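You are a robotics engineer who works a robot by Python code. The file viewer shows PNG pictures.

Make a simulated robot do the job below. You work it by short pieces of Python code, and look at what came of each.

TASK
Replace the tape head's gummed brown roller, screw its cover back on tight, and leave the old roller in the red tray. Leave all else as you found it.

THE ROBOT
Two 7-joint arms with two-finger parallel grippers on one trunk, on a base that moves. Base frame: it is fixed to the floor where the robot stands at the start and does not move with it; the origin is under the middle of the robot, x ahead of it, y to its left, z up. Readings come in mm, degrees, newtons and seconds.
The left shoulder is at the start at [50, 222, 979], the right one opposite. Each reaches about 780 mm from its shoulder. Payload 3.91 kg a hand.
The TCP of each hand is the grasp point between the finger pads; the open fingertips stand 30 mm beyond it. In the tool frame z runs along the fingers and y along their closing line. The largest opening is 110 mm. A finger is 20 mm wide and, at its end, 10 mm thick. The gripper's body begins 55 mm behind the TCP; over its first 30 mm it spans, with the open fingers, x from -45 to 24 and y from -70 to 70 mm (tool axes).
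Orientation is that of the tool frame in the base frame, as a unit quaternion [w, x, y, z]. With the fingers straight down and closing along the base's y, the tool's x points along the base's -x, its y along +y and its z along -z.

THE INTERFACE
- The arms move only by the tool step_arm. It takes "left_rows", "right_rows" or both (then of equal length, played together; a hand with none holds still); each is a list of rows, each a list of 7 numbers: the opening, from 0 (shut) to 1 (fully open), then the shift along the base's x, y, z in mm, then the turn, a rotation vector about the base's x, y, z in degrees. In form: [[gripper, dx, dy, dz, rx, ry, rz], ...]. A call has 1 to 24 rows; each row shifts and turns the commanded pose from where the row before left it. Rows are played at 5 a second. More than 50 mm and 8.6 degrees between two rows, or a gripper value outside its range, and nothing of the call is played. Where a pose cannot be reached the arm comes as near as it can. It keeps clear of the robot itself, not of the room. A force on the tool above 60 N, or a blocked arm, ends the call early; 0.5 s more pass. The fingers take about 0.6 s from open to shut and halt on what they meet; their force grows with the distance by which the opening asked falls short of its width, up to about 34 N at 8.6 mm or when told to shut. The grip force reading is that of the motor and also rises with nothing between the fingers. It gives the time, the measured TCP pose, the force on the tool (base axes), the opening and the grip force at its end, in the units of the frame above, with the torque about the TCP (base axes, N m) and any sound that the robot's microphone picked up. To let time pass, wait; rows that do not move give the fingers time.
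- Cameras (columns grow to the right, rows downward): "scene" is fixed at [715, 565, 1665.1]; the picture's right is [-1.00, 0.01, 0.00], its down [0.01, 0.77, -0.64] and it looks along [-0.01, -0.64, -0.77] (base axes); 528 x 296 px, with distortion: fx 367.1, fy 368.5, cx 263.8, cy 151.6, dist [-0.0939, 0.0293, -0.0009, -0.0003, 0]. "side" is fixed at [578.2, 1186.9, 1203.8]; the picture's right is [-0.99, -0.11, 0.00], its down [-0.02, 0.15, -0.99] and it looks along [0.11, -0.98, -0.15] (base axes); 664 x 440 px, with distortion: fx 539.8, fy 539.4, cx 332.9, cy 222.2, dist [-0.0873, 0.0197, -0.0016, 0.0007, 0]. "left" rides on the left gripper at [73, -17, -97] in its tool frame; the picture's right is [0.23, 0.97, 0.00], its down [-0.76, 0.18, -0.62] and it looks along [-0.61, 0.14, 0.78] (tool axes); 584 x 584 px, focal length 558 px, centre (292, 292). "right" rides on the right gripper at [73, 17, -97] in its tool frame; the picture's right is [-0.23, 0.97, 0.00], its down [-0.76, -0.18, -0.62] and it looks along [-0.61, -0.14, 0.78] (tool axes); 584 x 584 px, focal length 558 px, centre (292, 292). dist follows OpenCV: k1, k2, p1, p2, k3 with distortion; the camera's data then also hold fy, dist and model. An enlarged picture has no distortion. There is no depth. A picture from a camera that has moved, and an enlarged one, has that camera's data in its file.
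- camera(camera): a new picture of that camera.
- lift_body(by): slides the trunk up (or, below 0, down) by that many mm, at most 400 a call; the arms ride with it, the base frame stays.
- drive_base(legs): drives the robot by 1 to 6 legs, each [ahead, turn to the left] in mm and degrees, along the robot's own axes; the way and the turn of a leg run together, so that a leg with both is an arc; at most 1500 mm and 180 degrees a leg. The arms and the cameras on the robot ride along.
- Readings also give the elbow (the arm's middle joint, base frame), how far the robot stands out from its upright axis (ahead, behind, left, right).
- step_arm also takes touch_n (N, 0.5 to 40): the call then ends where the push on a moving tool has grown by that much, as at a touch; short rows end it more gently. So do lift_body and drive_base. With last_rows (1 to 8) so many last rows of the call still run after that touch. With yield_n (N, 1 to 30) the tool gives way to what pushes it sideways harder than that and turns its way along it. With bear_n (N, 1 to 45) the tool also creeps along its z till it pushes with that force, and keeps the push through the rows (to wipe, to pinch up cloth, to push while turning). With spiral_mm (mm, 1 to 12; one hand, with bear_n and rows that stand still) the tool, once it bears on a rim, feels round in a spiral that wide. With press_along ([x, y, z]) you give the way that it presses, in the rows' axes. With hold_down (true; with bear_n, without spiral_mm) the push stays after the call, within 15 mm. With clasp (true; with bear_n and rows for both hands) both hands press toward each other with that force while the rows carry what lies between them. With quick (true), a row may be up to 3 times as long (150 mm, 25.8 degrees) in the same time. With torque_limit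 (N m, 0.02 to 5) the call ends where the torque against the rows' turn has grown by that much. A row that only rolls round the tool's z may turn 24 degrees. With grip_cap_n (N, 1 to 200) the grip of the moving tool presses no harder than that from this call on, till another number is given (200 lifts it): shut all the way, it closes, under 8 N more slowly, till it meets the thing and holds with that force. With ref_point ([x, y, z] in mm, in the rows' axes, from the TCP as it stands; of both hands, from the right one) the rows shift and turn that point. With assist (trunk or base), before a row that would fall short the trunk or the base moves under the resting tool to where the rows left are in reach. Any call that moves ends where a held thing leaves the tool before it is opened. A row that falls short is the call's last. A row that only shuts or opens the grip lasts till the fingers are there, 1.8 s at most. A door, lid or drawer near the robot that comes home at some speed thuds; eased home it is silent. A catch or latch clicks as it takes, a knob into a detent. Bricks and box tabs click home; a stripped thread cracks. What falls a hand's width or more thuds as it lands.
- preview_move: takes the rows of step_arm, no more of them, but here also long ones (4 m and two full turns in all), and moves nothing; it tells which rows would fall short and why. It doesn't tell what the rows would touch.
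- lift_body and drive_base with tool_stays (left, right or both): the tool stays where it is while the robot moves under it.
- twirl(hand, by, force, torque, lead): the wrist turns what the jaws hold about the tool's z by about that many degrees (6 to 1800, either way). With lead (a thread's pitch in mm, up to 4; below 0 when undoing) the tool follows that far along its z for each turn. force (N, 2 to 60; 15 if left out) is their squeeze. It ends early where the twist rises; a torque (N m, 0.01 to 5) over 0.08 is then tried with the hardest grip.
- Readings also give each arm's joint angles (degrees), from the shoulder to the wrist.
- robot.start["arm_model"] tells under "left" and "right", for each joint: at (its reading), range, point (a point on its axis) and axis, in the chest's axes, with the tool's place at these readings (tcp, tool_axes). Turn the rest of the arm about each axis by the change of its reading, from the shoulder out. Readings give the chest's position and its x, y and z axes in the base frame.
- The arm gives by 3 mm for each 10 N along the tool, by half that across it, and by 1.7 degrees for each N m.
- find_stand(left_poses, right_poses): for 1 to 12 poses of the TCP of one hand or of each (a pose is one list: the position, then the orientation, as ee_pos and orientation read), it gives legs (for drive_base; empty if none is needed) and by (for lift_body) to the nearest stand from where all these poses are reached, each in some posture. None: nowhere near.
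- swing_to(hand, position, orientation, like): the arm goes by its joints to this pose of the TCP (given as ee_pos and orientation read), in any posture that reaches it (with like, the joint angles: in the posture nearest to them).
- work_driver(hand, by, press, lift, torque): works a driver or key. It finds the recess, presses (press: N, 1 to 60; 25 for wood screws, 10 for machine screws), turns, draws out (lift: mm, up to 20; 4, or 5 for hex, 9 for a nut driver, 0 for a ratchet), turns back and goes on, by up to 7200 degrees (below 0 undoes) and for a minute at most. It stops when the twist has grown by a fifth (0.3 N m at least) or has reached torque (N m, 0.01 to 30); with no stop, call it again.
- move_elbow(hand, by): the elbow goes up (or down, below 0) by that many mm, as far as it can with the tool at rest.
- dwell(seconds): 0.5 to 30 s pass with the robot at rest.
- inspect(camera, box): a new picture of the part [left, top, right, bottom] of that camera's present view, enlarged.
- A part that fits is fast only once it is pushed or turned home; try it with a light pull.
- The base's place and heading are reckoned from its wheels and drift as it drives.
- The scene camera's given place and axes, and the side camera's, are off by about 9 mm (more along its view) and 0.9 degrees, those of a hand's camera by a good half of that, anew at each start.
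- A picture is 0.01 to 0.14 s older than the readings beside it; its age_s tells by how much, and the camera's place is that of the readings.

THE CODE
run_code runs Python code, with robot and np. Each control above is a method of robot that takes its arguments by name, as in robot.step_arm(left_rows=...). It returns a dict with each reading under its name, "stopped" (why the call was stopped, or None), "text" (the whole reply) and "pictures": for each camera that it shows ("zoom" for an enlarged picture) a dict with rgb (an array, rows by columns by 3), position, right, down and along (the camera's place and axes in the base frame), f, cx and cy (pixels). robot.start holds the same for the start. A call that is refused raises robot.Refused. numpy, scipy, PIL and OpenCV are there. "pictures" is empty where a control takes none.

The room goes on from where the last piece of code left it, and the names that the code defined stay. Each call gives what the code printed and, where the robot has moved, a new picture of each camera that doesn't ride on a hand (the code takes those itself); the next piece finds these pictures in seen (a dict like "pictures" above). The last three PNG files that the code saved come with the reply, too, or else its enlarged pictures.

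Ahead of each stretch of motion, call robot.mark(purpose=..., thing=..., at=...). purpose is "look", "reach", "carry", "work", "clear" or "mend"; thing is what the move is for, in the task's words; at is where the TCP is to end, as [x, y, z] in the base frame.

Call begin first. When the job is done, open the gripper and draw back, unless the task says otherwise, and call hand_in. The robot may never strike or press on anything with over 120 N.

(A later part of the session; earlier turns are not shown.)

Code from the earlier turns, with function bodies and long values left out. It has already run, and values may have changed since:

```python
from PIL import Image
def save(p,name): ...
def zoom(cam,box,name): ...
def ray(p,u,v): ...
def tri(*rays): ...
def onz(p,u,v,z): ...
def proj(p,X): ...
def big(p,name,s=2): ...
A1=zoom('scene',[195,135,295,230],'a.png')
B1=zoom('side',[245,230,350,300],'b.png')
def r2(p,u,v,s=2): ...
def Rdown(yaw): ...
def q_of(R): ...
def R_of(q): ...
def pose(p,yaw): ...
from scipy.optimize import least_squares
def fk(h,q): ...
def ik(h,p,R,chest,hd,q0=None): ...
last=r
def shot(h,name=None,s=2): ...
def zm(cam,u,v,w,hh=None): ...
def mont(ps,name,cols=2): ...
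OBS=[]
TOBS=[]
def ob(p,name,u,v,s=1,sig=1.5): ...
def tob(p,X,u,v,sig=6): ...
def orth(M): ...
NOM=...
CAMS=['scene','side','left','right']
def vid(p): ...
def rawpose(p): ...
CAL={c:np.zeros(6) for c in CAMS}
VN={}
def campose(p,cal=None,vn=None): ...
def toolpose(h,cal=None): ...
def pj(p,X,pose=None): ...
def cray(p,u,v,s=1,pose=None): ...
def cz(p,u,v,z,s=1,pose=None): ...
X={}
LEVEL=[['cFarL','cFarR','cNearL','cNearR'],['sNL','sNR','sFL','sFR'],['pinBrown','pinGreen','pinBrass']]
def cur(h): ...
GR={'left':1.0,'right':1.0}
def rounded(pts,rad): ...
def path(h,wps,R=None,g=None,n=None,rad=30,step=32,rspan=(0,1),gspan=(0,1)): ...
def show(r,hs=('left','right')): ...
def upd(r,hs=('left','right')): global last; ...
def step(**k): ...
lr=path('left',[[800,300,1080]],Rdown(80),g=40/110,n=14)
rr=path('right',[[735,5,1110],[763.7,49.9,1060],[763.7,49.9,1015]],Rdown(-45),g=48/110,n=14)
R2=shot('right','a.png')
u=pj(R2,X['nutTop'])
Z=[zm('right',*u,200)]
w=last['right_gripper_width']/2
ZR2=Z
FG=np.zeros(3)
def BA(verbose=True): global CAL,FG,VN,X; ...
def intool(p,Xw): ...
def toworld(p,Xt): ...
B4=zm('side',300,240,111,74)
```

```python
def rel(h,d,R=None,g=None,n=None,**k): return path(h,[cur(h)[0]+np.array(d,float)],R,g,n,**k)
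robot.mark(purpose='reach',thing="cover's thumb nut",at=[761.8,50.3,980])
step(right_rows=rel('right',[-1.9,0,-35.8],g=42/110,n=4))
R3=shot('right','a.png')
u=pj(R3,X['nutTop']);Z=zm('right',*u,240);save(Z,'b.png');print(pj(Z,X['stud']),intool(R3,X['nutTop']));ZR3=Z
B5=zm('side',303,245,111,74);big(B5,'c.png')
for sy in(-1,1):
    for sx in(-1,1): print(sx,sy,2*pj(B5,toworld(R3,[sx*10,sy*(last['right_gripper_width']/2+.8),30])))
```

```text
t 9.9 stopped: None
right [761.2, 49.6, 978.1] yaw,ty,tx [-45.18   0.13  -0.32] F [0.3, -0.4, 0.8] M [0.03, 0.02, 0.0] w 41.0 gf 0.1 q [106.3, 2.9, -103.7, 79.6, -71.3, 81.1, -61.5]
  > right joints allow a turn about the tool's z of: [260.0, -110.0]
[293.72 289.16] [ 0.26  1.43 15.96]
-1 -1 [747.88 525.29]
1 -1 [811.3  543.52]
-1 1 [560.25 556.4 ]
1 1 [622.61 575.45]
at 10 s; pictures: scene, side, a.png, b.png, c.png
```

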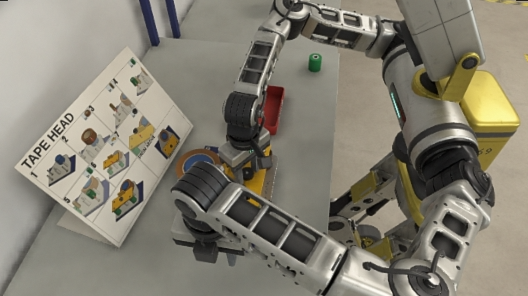

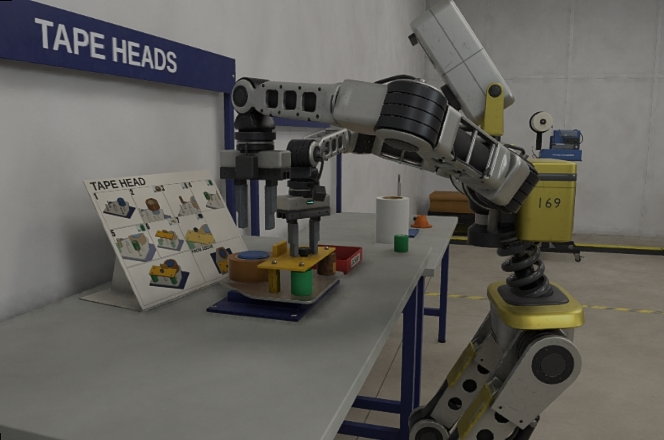

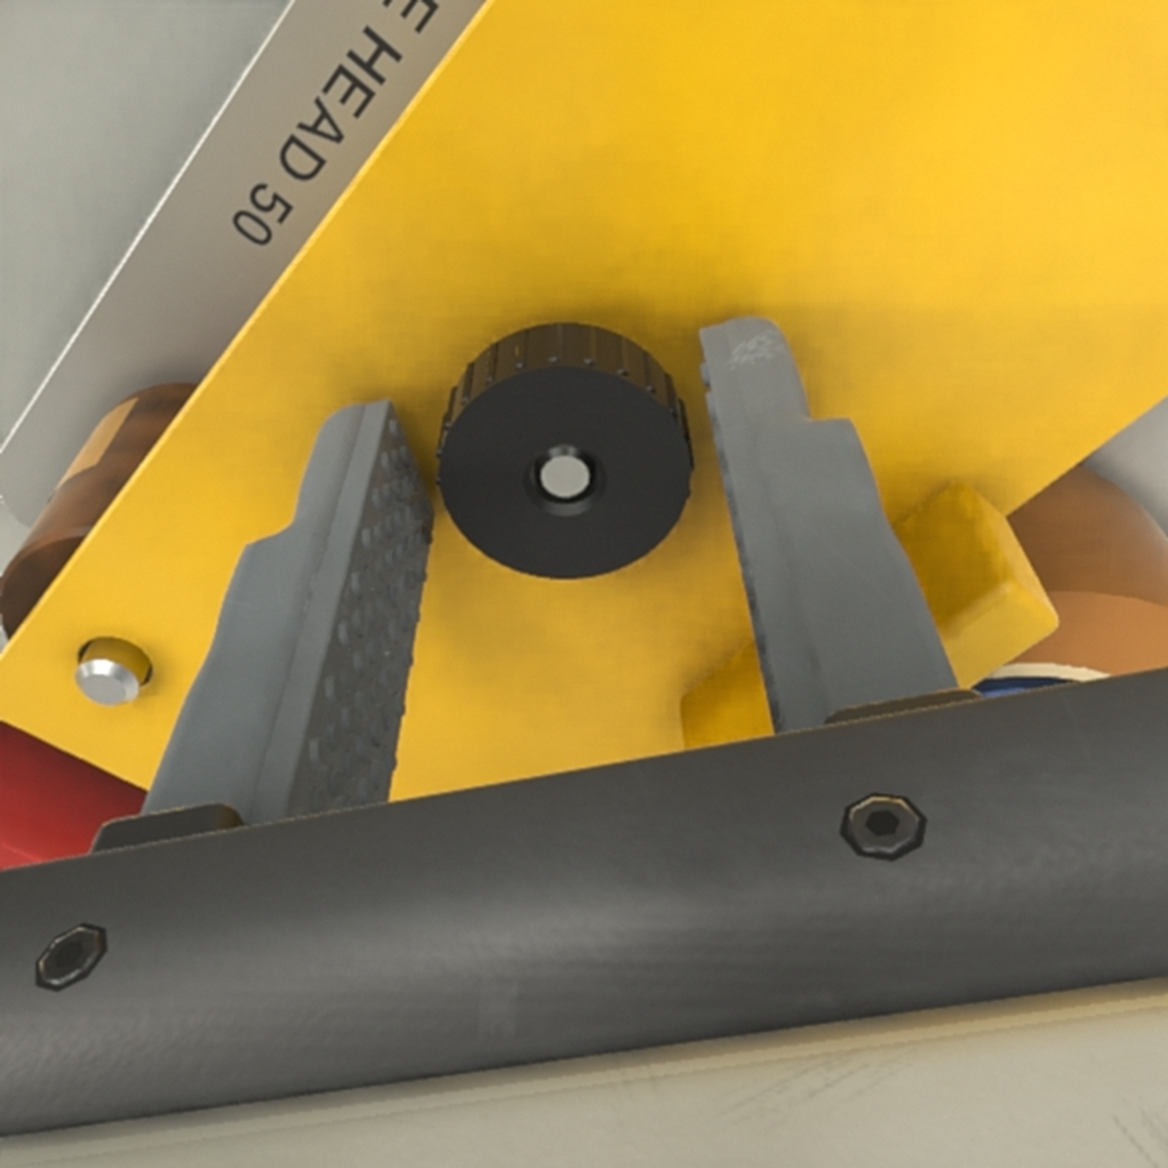

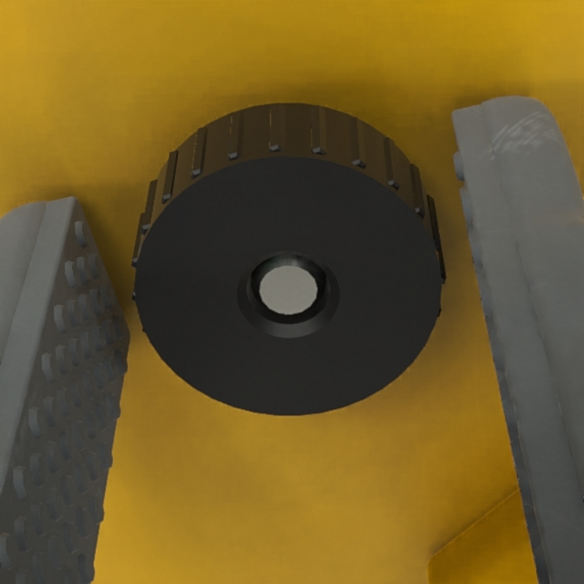

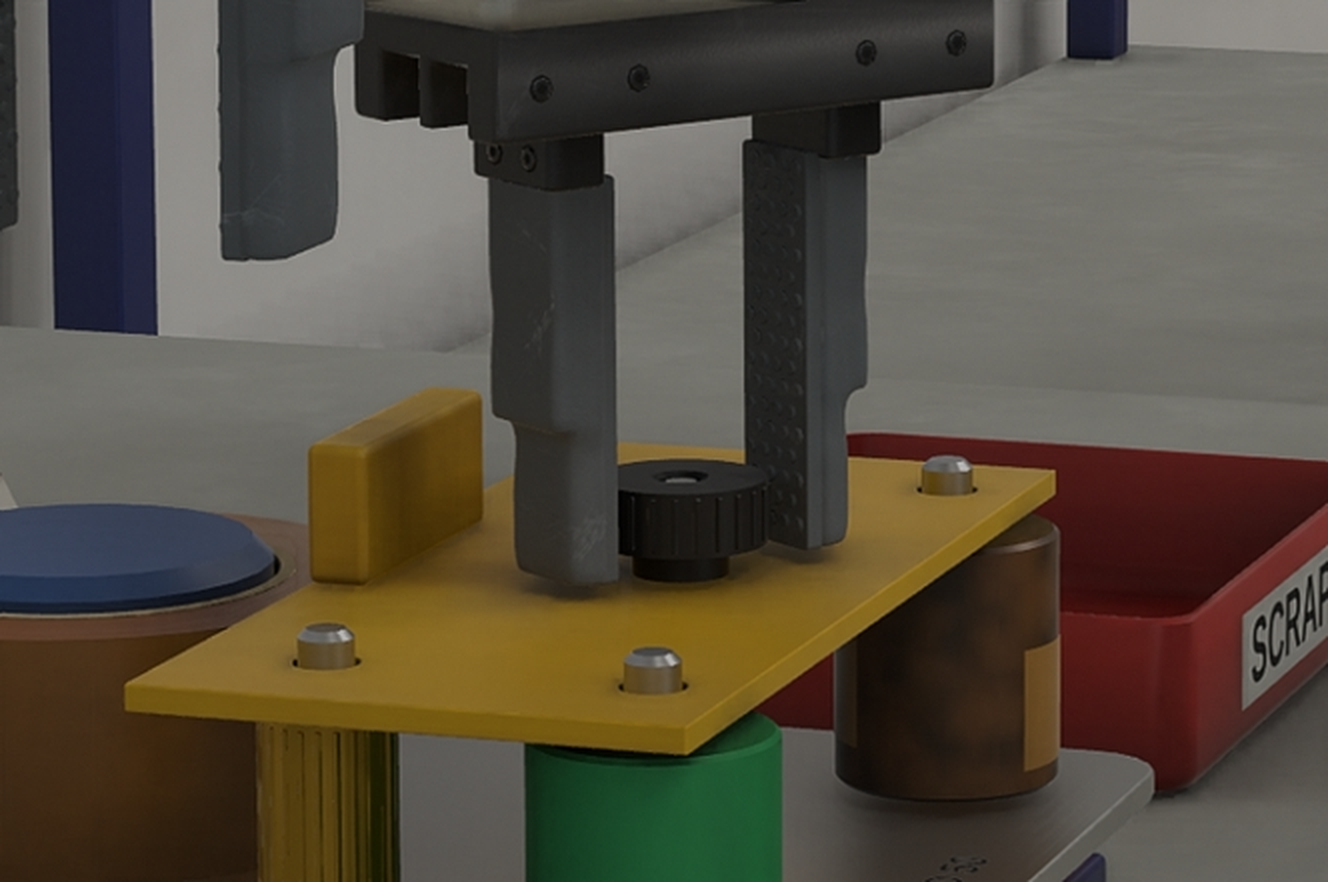

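```python
ob(ZR3,'stud',288.5,290);ob(R3,'pinBrown',107,685,2,.7)
tob(ZR3,(10,-20.5,30),76,197,3);tob(ZR3,(-10,-20.5,30),130,336,3);tob(ZR3,(10,20.5,30),452,109,3)
XOBS=[]
def xob(p,ph,Xt,u,v,s=2,sig=1): XOBS.append((p,ph,np.array(Xt,float),(u+.5)/s,(v+.5)/s,sig))
for Xt,uv in [((-10,-23.4,30),(782,395)),((10,-23.4,30),(845,411)),((10,23.4,30),(628,441))]: xob(B4,R2,Xt,*uv)
for Xt,uv in [((10,-20.5,30),(807,550)),((10,20.5,30),(620,581))]: xob(B5,R3,Xt,*uv)
def BA(verbose=True):
    global CAL,VN,X,FG
    names=sorted({o[1] for o in OBS});vs=sorted({vid(o[0]) for o in OBS if o[0]['hand'] in NOM}|{vid(o[1]) for o in XOBS})
    for n in names:
        if n not in X:
            rs=[cray(o[0],o[2],o[3]) for o in OBS if o[1]==n]
            X[n]=tri(*rs)[0] if len(rs)>1 else rs[0][0]+rs[0][1]*(870-rs[0][0][2])/rs[0][1][2]
    x0=np.concatenate([CAL[c] for c in CAMS]+[VN.get(v,np.zeros(6)) for v in vs]+[X[n] for n in names]+[FG])
    def un(x):
        cal={c:x[6*i:6*i+6] for i,c in enumerate(CAMS)};vn={v:x[24+6*i:30+6*i] for i,v in enumerate(vs)};k=24+6*len(vs)
        return cal,vn,{n:x[k+3*i:k+3*i+3] for i,n in enumerate(names)},x[-3:]
    def f(x):
        cal,vn,Y,fg=un(x);res=[];cache={};tp={h:toolpose(h,cal) for h in NOM}
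        def cp(p):
            if id(p) not in cache: cache[id(p)]=campose(p,cal,vn)
            return cache[id(p)]
        for p,n,u,v,sg in OBS: res+=list((pj(p,Y[n],cp(p))-(u,v))/sg)
        for p,Xt,u,v,sg in TOBS: res+=list((pj(p,Xt+np.sign(Xt)*fg,tp[p['hand']])-(u,v))/sg)
        for p,ph,Xt,u,v,sg in XOBS:
            o,M=cp(ph);ot,Mt=tp[ph['hand']];W=o+M@(Mt.T@(Xt+np.sign(Xt)*fg-ot));res+=list((pj(p,W,cp(p))-(u,v))/sg)
        for c in CAMS: res+=list(cal[c]/(np.array([3,3,5,.35,.35,.35]) if c in NOM else np.array([8,8,10,.7,.7,.7])))
        for v in vs: res+=list(vn[v]/np.array([.5,.5,.5,.08,.08,.08]))
        for g in LEVEL:
            zs=np.array([Y[n][2] for n in g]);res+=list((zs-zs.mean())/.15)
        res+=list((Y['nutTop'][:2]-Y['stud'][:2])/.1)+list(fg/np.array([.5,.7,.7]))
        return np.array(res)
    s=least_squares(f,x0,loss='soft_l1',f_scale=2,x_scale='jac',max_nfev=12);CAL,VN,X,FG=un(s.x)
    sd=un(np.sqrt(np.diag(np.linalg.inv(s.jac.T@s.jac))))
    print('cost',s.cost,len(s.fun)-len(x0),'FG',FG,sd[3])
    if verbose:
        for c in CAMS: print(c,CAL[c],sd[0][c])
        for v in vs: print(v[0],VN[v])
        for n in names: print(n,X[n],sd[2][n])
    for i,o in enumerate(OBS+TOBS+XOBS):
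        e=s.fun[2*i:2*i+2]
        if np.abs(e).max()>2: print('res',i,o[0]['hand'],o[1] if not isinstance(o[1],dict) else 'x',e)
BA()
for p in (R2,R3): print(intool(p,X['nutTop']),X['nutTop']-toworld(p,[0,0,intool(p,X['nutTop'])[2]]),toworld(p,[0,0,0]),p['tcp'],p['R'].inv().apply(p['position']-p['tcp']))
```

```text
cost 21.504675851170433 106 FG [-0.18  0.88  0.05] [0.09 0.15 0.68]
scene [-1.55 -7.81 -1.11 -0.56 -0.82  0.09] [2.53 3.27 2.71 0.21 0.17 0.13]
side [ 6.58 -1.51 -2.82 -0.17 -0.09 -0.31] [3.01 2.43 4.13 0.11 0.14 0.16]
left [-1.56 -2.57  7.37  0.14 -0.04 -0.08] [0.49 0.58 0.72 0.15 0.16 0.1 ]
right [ 2.31  2.15 -8.81  0.45  0.27  0.73] [0.48 0.62 0.73 0.17 0.16 0.11]
left [-0.22  0.    0.04  0.01 -0.01 -0.03]
right [ 0.11 -0.25 -0.03  0.09  0.    0.01]
right [ 0.24  0.01 -0.02 -0.    0.01  0.01]
right [-0.1   0.08 -0.08 -0.05  0.02  0.02]
cFarL [802.88 -67.94 945.94] [0.57 0.72 0.83]
cFarR [703.1  -50.72 945.99] [0.47 0.67 0.82]
cNearL [841.32 147.85 945.96] [0.57 0.52 0.83]
cNearR [741.43 165.31 945.95] [0.45 0.47 0.82]
nutTop [761.51  50.17 963.89] [0.4  0.42 0.87]
pinBrass [810.79 127.63 951.98] [0.48 0.45 0.82]
pinBrown [721.9  -28.38 951.96] [0.44 0.64 0.82]
pinGreen [751.75 138.37 951.99] [0.44 0.44 0.82]
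sFL [ 882.97 -110.7   860.72] [0.82 0.99 1.18]
sFR [709.92 -80.12 860.7 ] [0.62 0.88 1.19]
sNL [931.68 160.12 860.69] [0.94 0.73 1.19]
sNR [758.14 190.83 860.69] [0.59 0.61 1.18]
spareTop [ 541.83 -475.08  902.28] [1.53 4.14 1.62]
stud [761.51  50.16 962.97] [0.4  0.43 0.92]
tabFar [811.17  11.74 971.59] [0.97 2.27 1.42]
tabNear [821.6   69.45 971.77] [0.95 2.05 1.37]
trayFarL [ 787.68 -358.95  888.7 ] [2.06 6.24 3.63]
trayFarR [ 656.97 -333.56  889.93] [1.42 2.48 2.67]
trayNearR [ 688.28 -164.7   890.5 ] [1.28 1.68 2.14]
res 51 right pinBrown [1.1  2.32]
[ 1.56 -1.22 52.25] [-1.96  0.25  0.  ] [ 763.52   50.09 1016.15] [ 763.6   51.3 1015.6] [ 71.18  15.4  -97.87]
[ 0.76  1.08 14.87] [ 0.23  1.3  -0.01] [761.33  48.92 978.77] [761.2  49.6 978.1] [ 71.38  15.78 -98.55]
at 10 s; pictures: none, as the robot has not moved
```

```python
robot.mark(purpose='reach',thing="cover's thumb nut",at=[761.5,50.2,979.5])
step(right_rows=[[36/110,0.2,1.2,0.7,0,0,0],[0,0,0,0,0,0,0]])
R4=shot('right');Z=zm('right',*pj(R3,X['nutTop']),240);save(Z,'b.png');print(pj(Z,X['stud']),intool(R4,X['nutTop']),pj(Z,[0,0,16.5],toolpose('right')))
```

```text
t 10.8 stopped: None
right [761.9, 50.6, 979.4] yaw,ty,tx [-45.18   0.09  -0.21] F [0.7, -0.2, 0.2] M [0.01, -0.09, 0.0] w 30.8 gf 34.2 q [106.3, 2.7, -103.6, 79.4, -71.3, 81.1, -61.4]
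  > right joints allow a turn about the tool's z of: [260.0, -110.0]
[293.53 287.78] [ 0.22  0.85 15.86] [286.25 292.53]
at 11 s; pictures: scene, side, b.png
```

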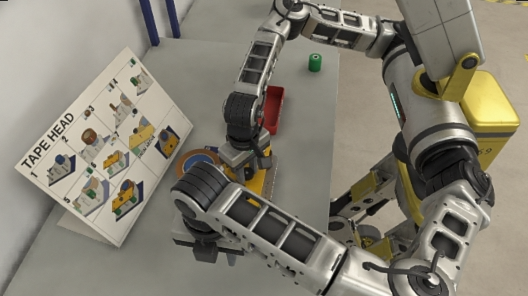

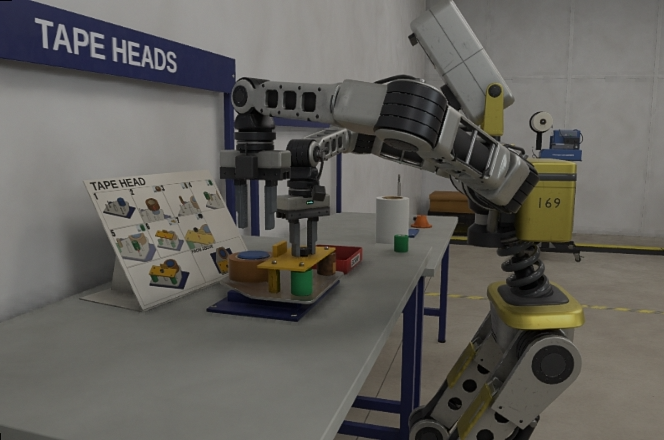

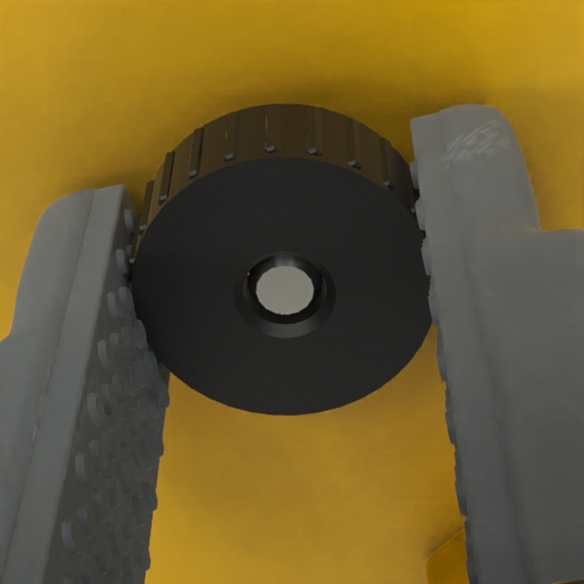

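```python
ZR4=Z
Bn0=zm('side',303,245,111,74)
robot.mark(purpose='work',thing="cover's thumb nut",at=[761.7,50.4,981])
r=upd(robot.twirl(hand='right',by=-360,force=30,lead=-1.25),['right'])
Bn1=zm('side',303,245,111,74)
def crop(p,box,s): 
    im=Image.fromarray(np.asarray(p['rgb']).astype(np.uint8)).crop(box);return im.resize((im.width*s,im.height*s),Image.LANCZOS)
def pair(ps,box,s,name):
    ims=[crop(p,box,s) for p in ps];W=Image.new('RGB',(ims[0].width*len(ims),ims[0].height))
    for i,m in enumerate(ims): W.paste(m,(i*m.width,0))
    W.save(name)
pair([Bn0,Bn1],(265,190,415,320),4,'a.png')
R5=shot('right');Z=zm('right',*pj(R3,X['nutTop']),240);save(Z,'b.png')
```

```text
t 27.2 stopped: None
right [762.1, 52.4, 981.9] yaw,ty,tx [-44.41   0.11  -0.57] F [0.0, -0.6, 0.4] M [-0.01, 0.03, 0.01] w 47.7 gf 0.1 q [99.3, 3.4, -93.9, 78.7, -80.2, 89.2, -60.5]
  > left_mean force: [-0.31, -0.09, -0.01]
  > right_mean force: [-0.42, -0.05, -2.61]
  > fingers rolled: -360.0
  > strokes: 4
at 27 s; pictures: scene, side, a.png, b.png
```

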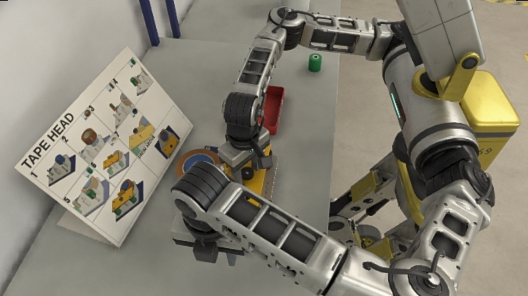

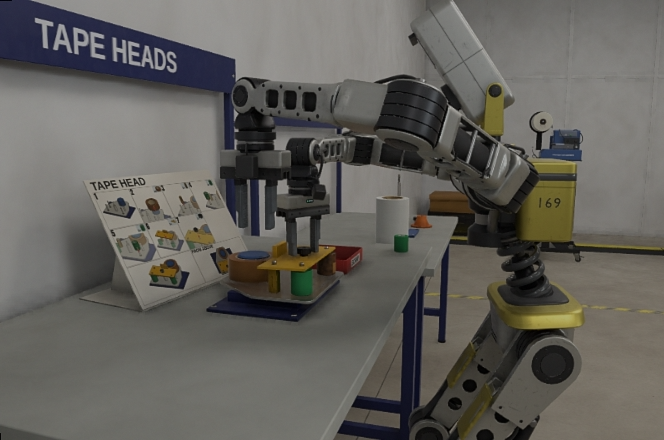

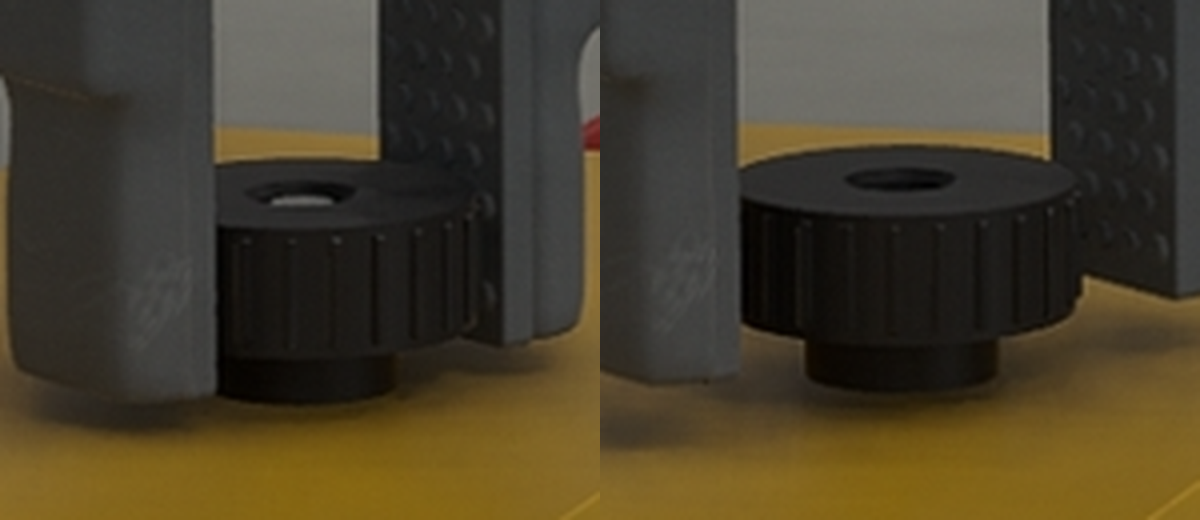

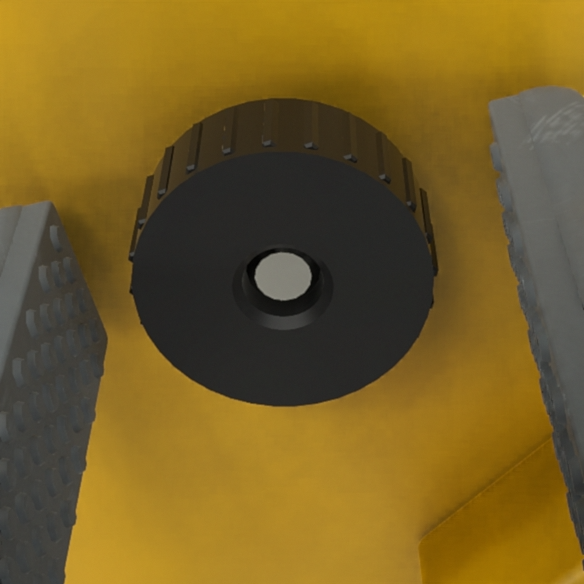

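```python
robot.mark(purpose='work',thing="cover's thumb nut",at=[761.7,50.4,988])
r=upd(robot.twirl(hand='right',by=-1800,force=20,lead=-1.25),['right'])
Bn2=zm('side',303,245,111,74)
pair([Bn0,Bn2],(265,160,415,320),4,'a.png')
R5=shot('right');Z=zm('right',*pj(R3,X['nutTop']),240);save(Z,'b.png')
```

```text
t 74.6 stopped: it has come off its thread and is still held
right [761.6, 51.8, 991.3] yaw,ty,tx [46.26 -0.16 -0.68] F [-0.1, 0.2, 0.2] M [0.01, 0.01, 0.0] w 30.8 gf 18.8 q [93.9, 3.4, -85.0, 78.9, -87.6, 96.4, -150.3]
  > fingers rolled: -1170.0
  > strokes: 8
  > stopped: it has come off its thread and is still held
at 75 s; pictures: scene, side, a.png, b.png
```

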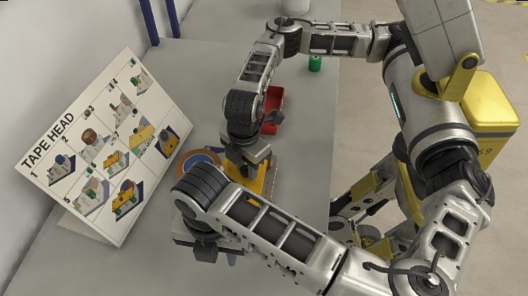

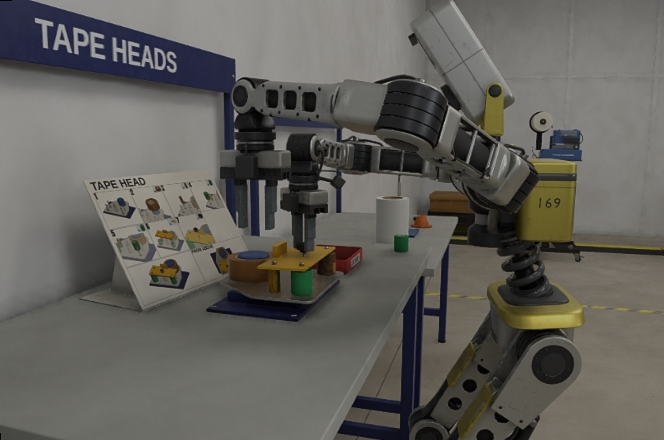

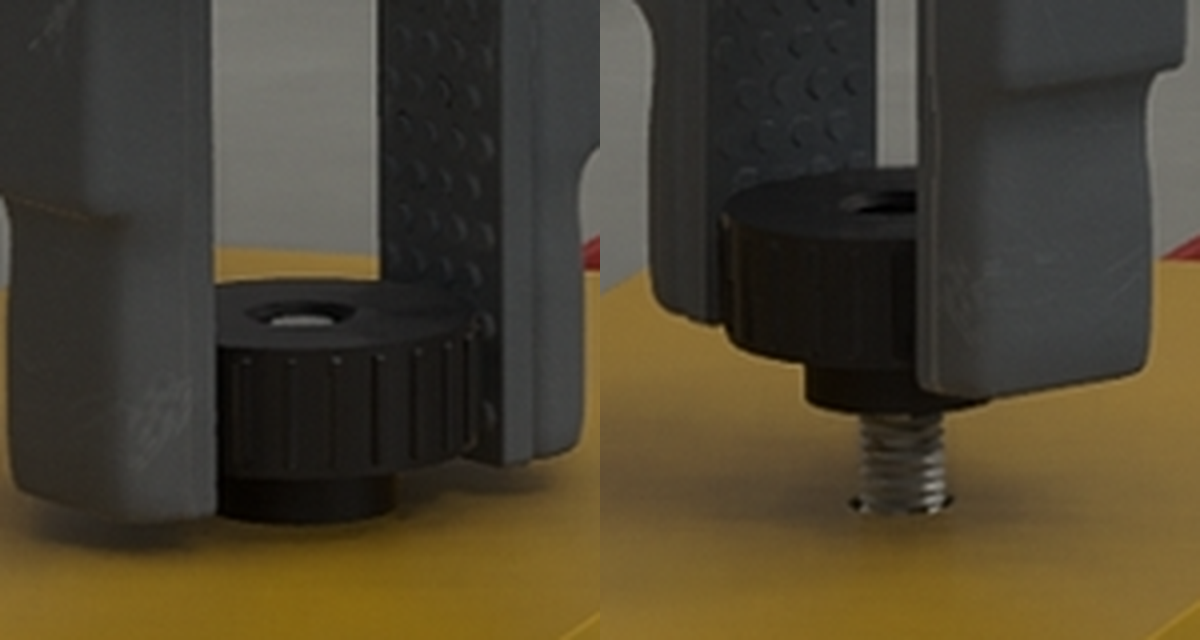

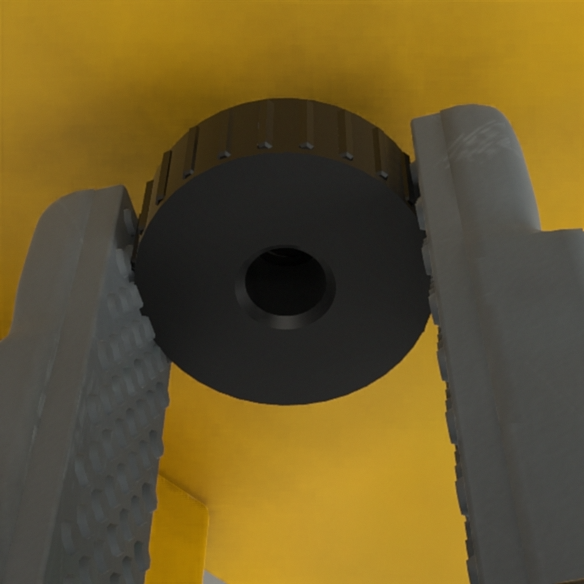

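```python
ZR5=Z;big(R5,'a.png')
for k in X:
    u=pj(R5,X[k])*2
    if (u>0).all() and (u<1168).all(): print(k,u)
B6=zm('side',275,300,111,74);big(B6,'b.png');print(pj(B6,X['sNR'])*2)
print(toworld(R5,[0,0,18]))
```

```text
cNearL [748.85 877.73]
nutTop [558.29 435.33]
pinBrass [767.32 783.51]
pinGreen [1039.64  605.22]
sNL [574.62 820.46]
sNR [1051.16  479.82]
stud [558.36 431.89]
tabFar [144.73 590.72]
tabNear [463.73 782.05]
[896.65 606.25]
[761.66  50.63 973.16]
at 75 s; pictures: a.png, b.png
```

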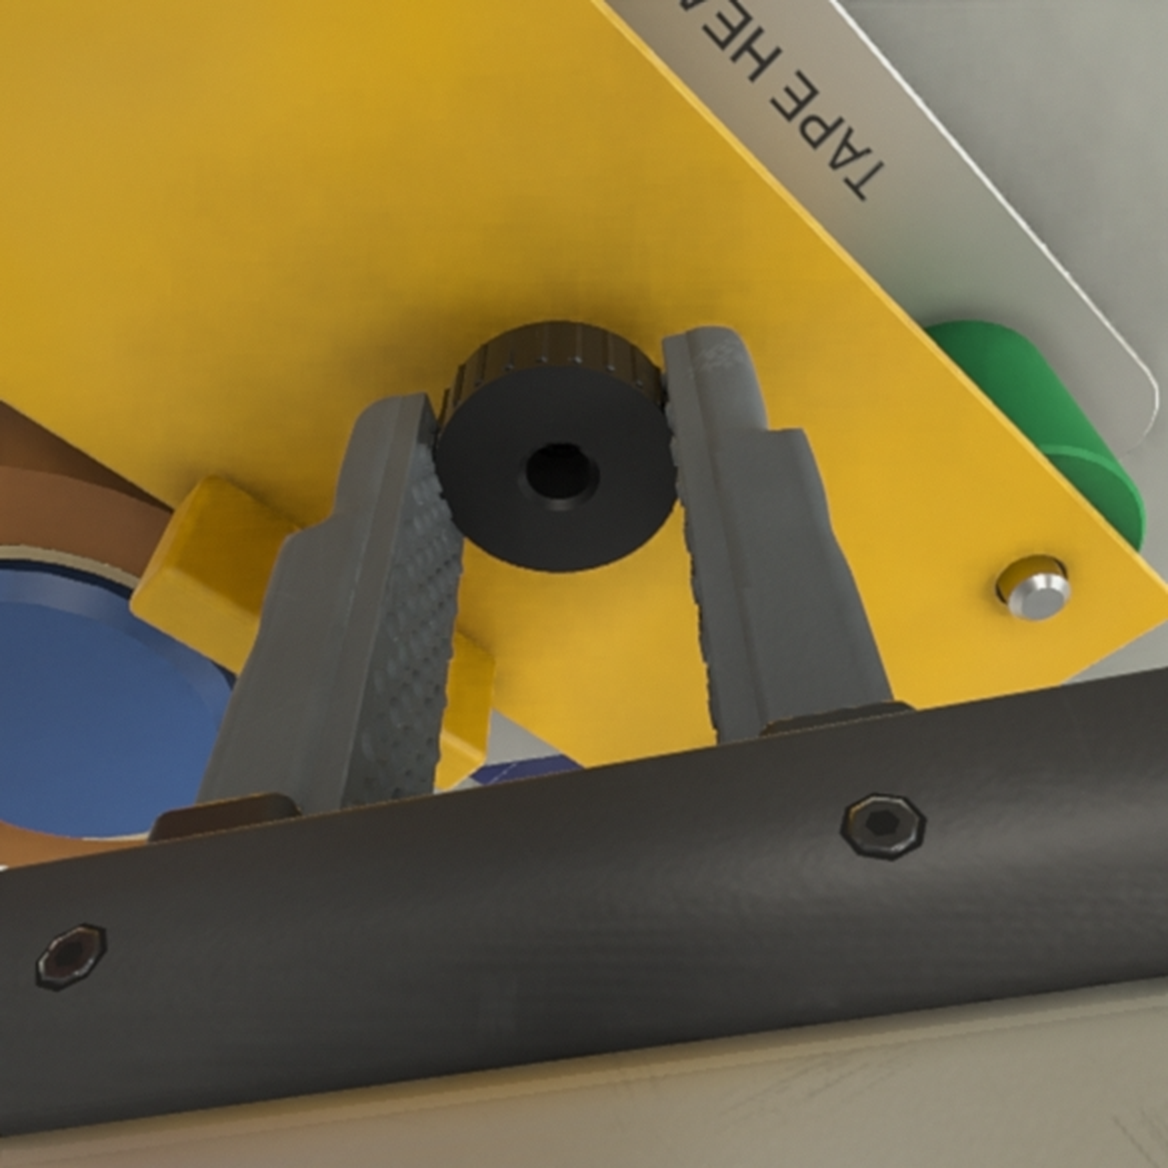

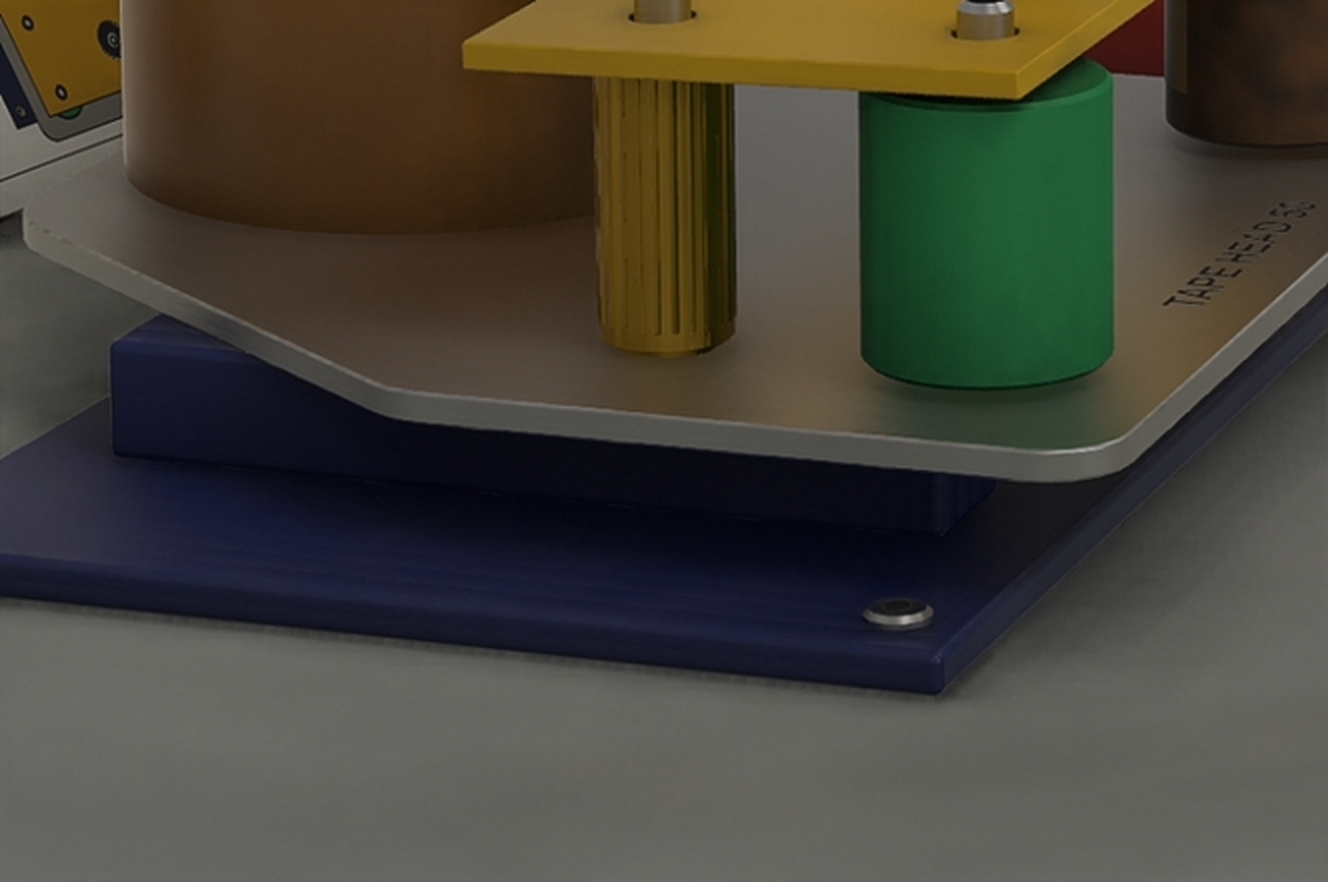

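```python
ob(R5,'pinGreen',1041,601,2,.7);ob(B6,'sNR',897,607,2,.7)
GR['right']=25/110
p0=cur('right')[0]
robot.mark(purpose='carry',thing="cover's thumb nut",at=[625,-70,886])
rr=path('right',[p0+[0,0,40],[640,-55,1015],[625,-70,950],[625,-70,891]],Rdown(0),rad=25,rspan=(.06,.85),n=14)
step(right_rows=rr)
step(right_rows=[[GR['right'],0,0,-1.5,0,0,0]]*5,touch_n=2.5)
R6=shot('right','a.png')
u=pj({**seen['side'],'hand':'side'},[625,-70,870]);B7=zm('side',*u,111,74);big(B7,'b.png')
```

```text
t 76.3 stopped: stopped in row 7 (right hand): the held thing left the tool; the commanded pose is now the measured one
right [670.8, -28.4, 1017.0] yaw,ty,tx [21.43 -0.4  -0.27] F [0.1, -0.6, -0.1] M [0.04, -0.02, -0.01] w 25.0 gf 0.1 q [96.0, 21.3, -80.9, 111.5, -80.9, 98.6, -110.2]
  > right joints allow a turn about the tool's z of: [330.0, -60.0]
  > stopped in row 7 (right hand): the held thing left the tool; the commanded pose is now the measured one
t 77.7 stopped: None
right [670.8, -27.9, 1008.8] yaw,ty,tx [21.43 -0.29 -0.3 ] F [-0.4, -0.2, -0.2] M [0.03, -0.04, 0.0] w 25.0 gf 0.1 q [95.2, 21.4, -81.6, 111.8, -81.9, 98.0, -110.1]
  > right joints allow a turn about the tool's z of: [330.0, -60.0]
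at 78 s; pictures: scene, side, a.png, b.png
```

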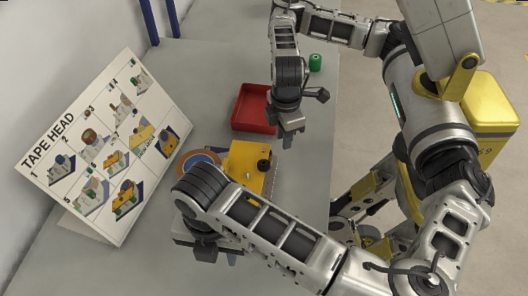

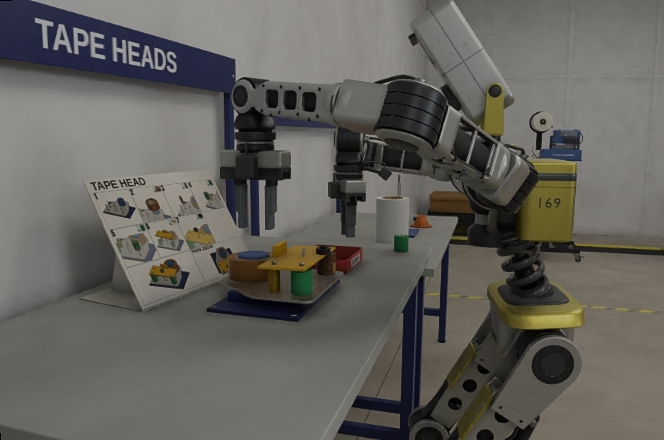

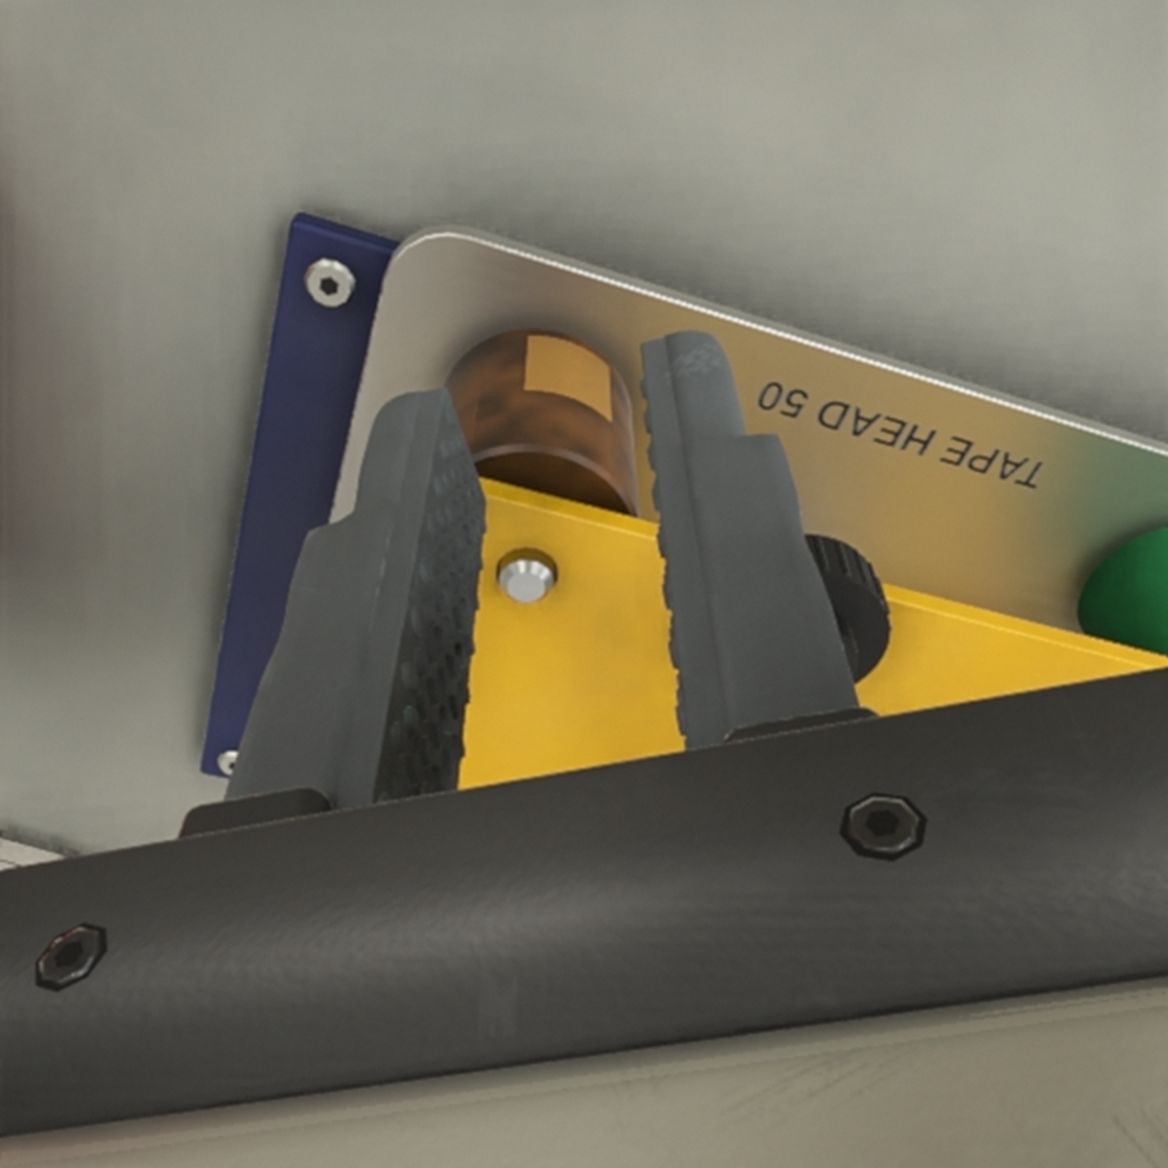

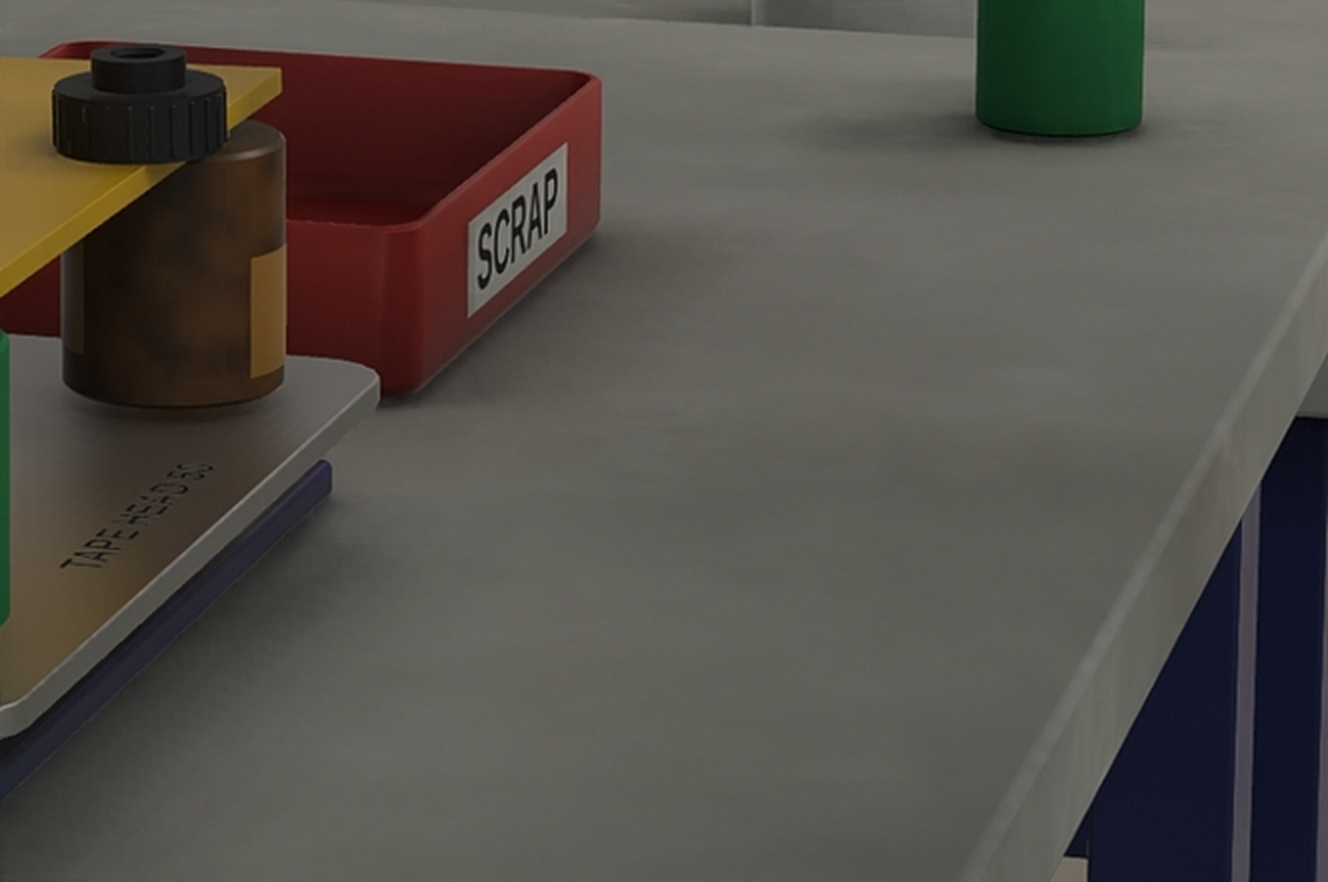

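```python
def step(ok=False,**k):
    r=robot.step_arm(**k);hs=[h for h in('left','right') if h+'_rows' in k]
    for h in hs: GR[h]=k[h+'_rows'][-1][0]
    upd(r,hs)
    if r['stopped'] and not ok: raise RuntimeError(r['stopped'])
    return r
A8=zm('scene',258,165,89,50);big(A8,'a.png')
B8=zm('side',305,255,111,74);big(B8,'b.png')
for k in ['stud','pinBrown','cFarR','cFarL']: print(k,pj(A8,X[k])*2,pj(B8,X[k])*2)
ob(R6,'sFR',329,286,2,.7);ob(R6,'pinBrown',527,587,2,.7)
```

```text
stud [405.13 385.59] [657.4 363.6]
pinBrown [600.98 114.8 ] [923.67 342.38]
cFarR [686.94  51.79] [1031.34  351.83]
cFarL [233.54  -2.14] [551.97 321.29]
at 78 s; pictures: a.png, b.png
```

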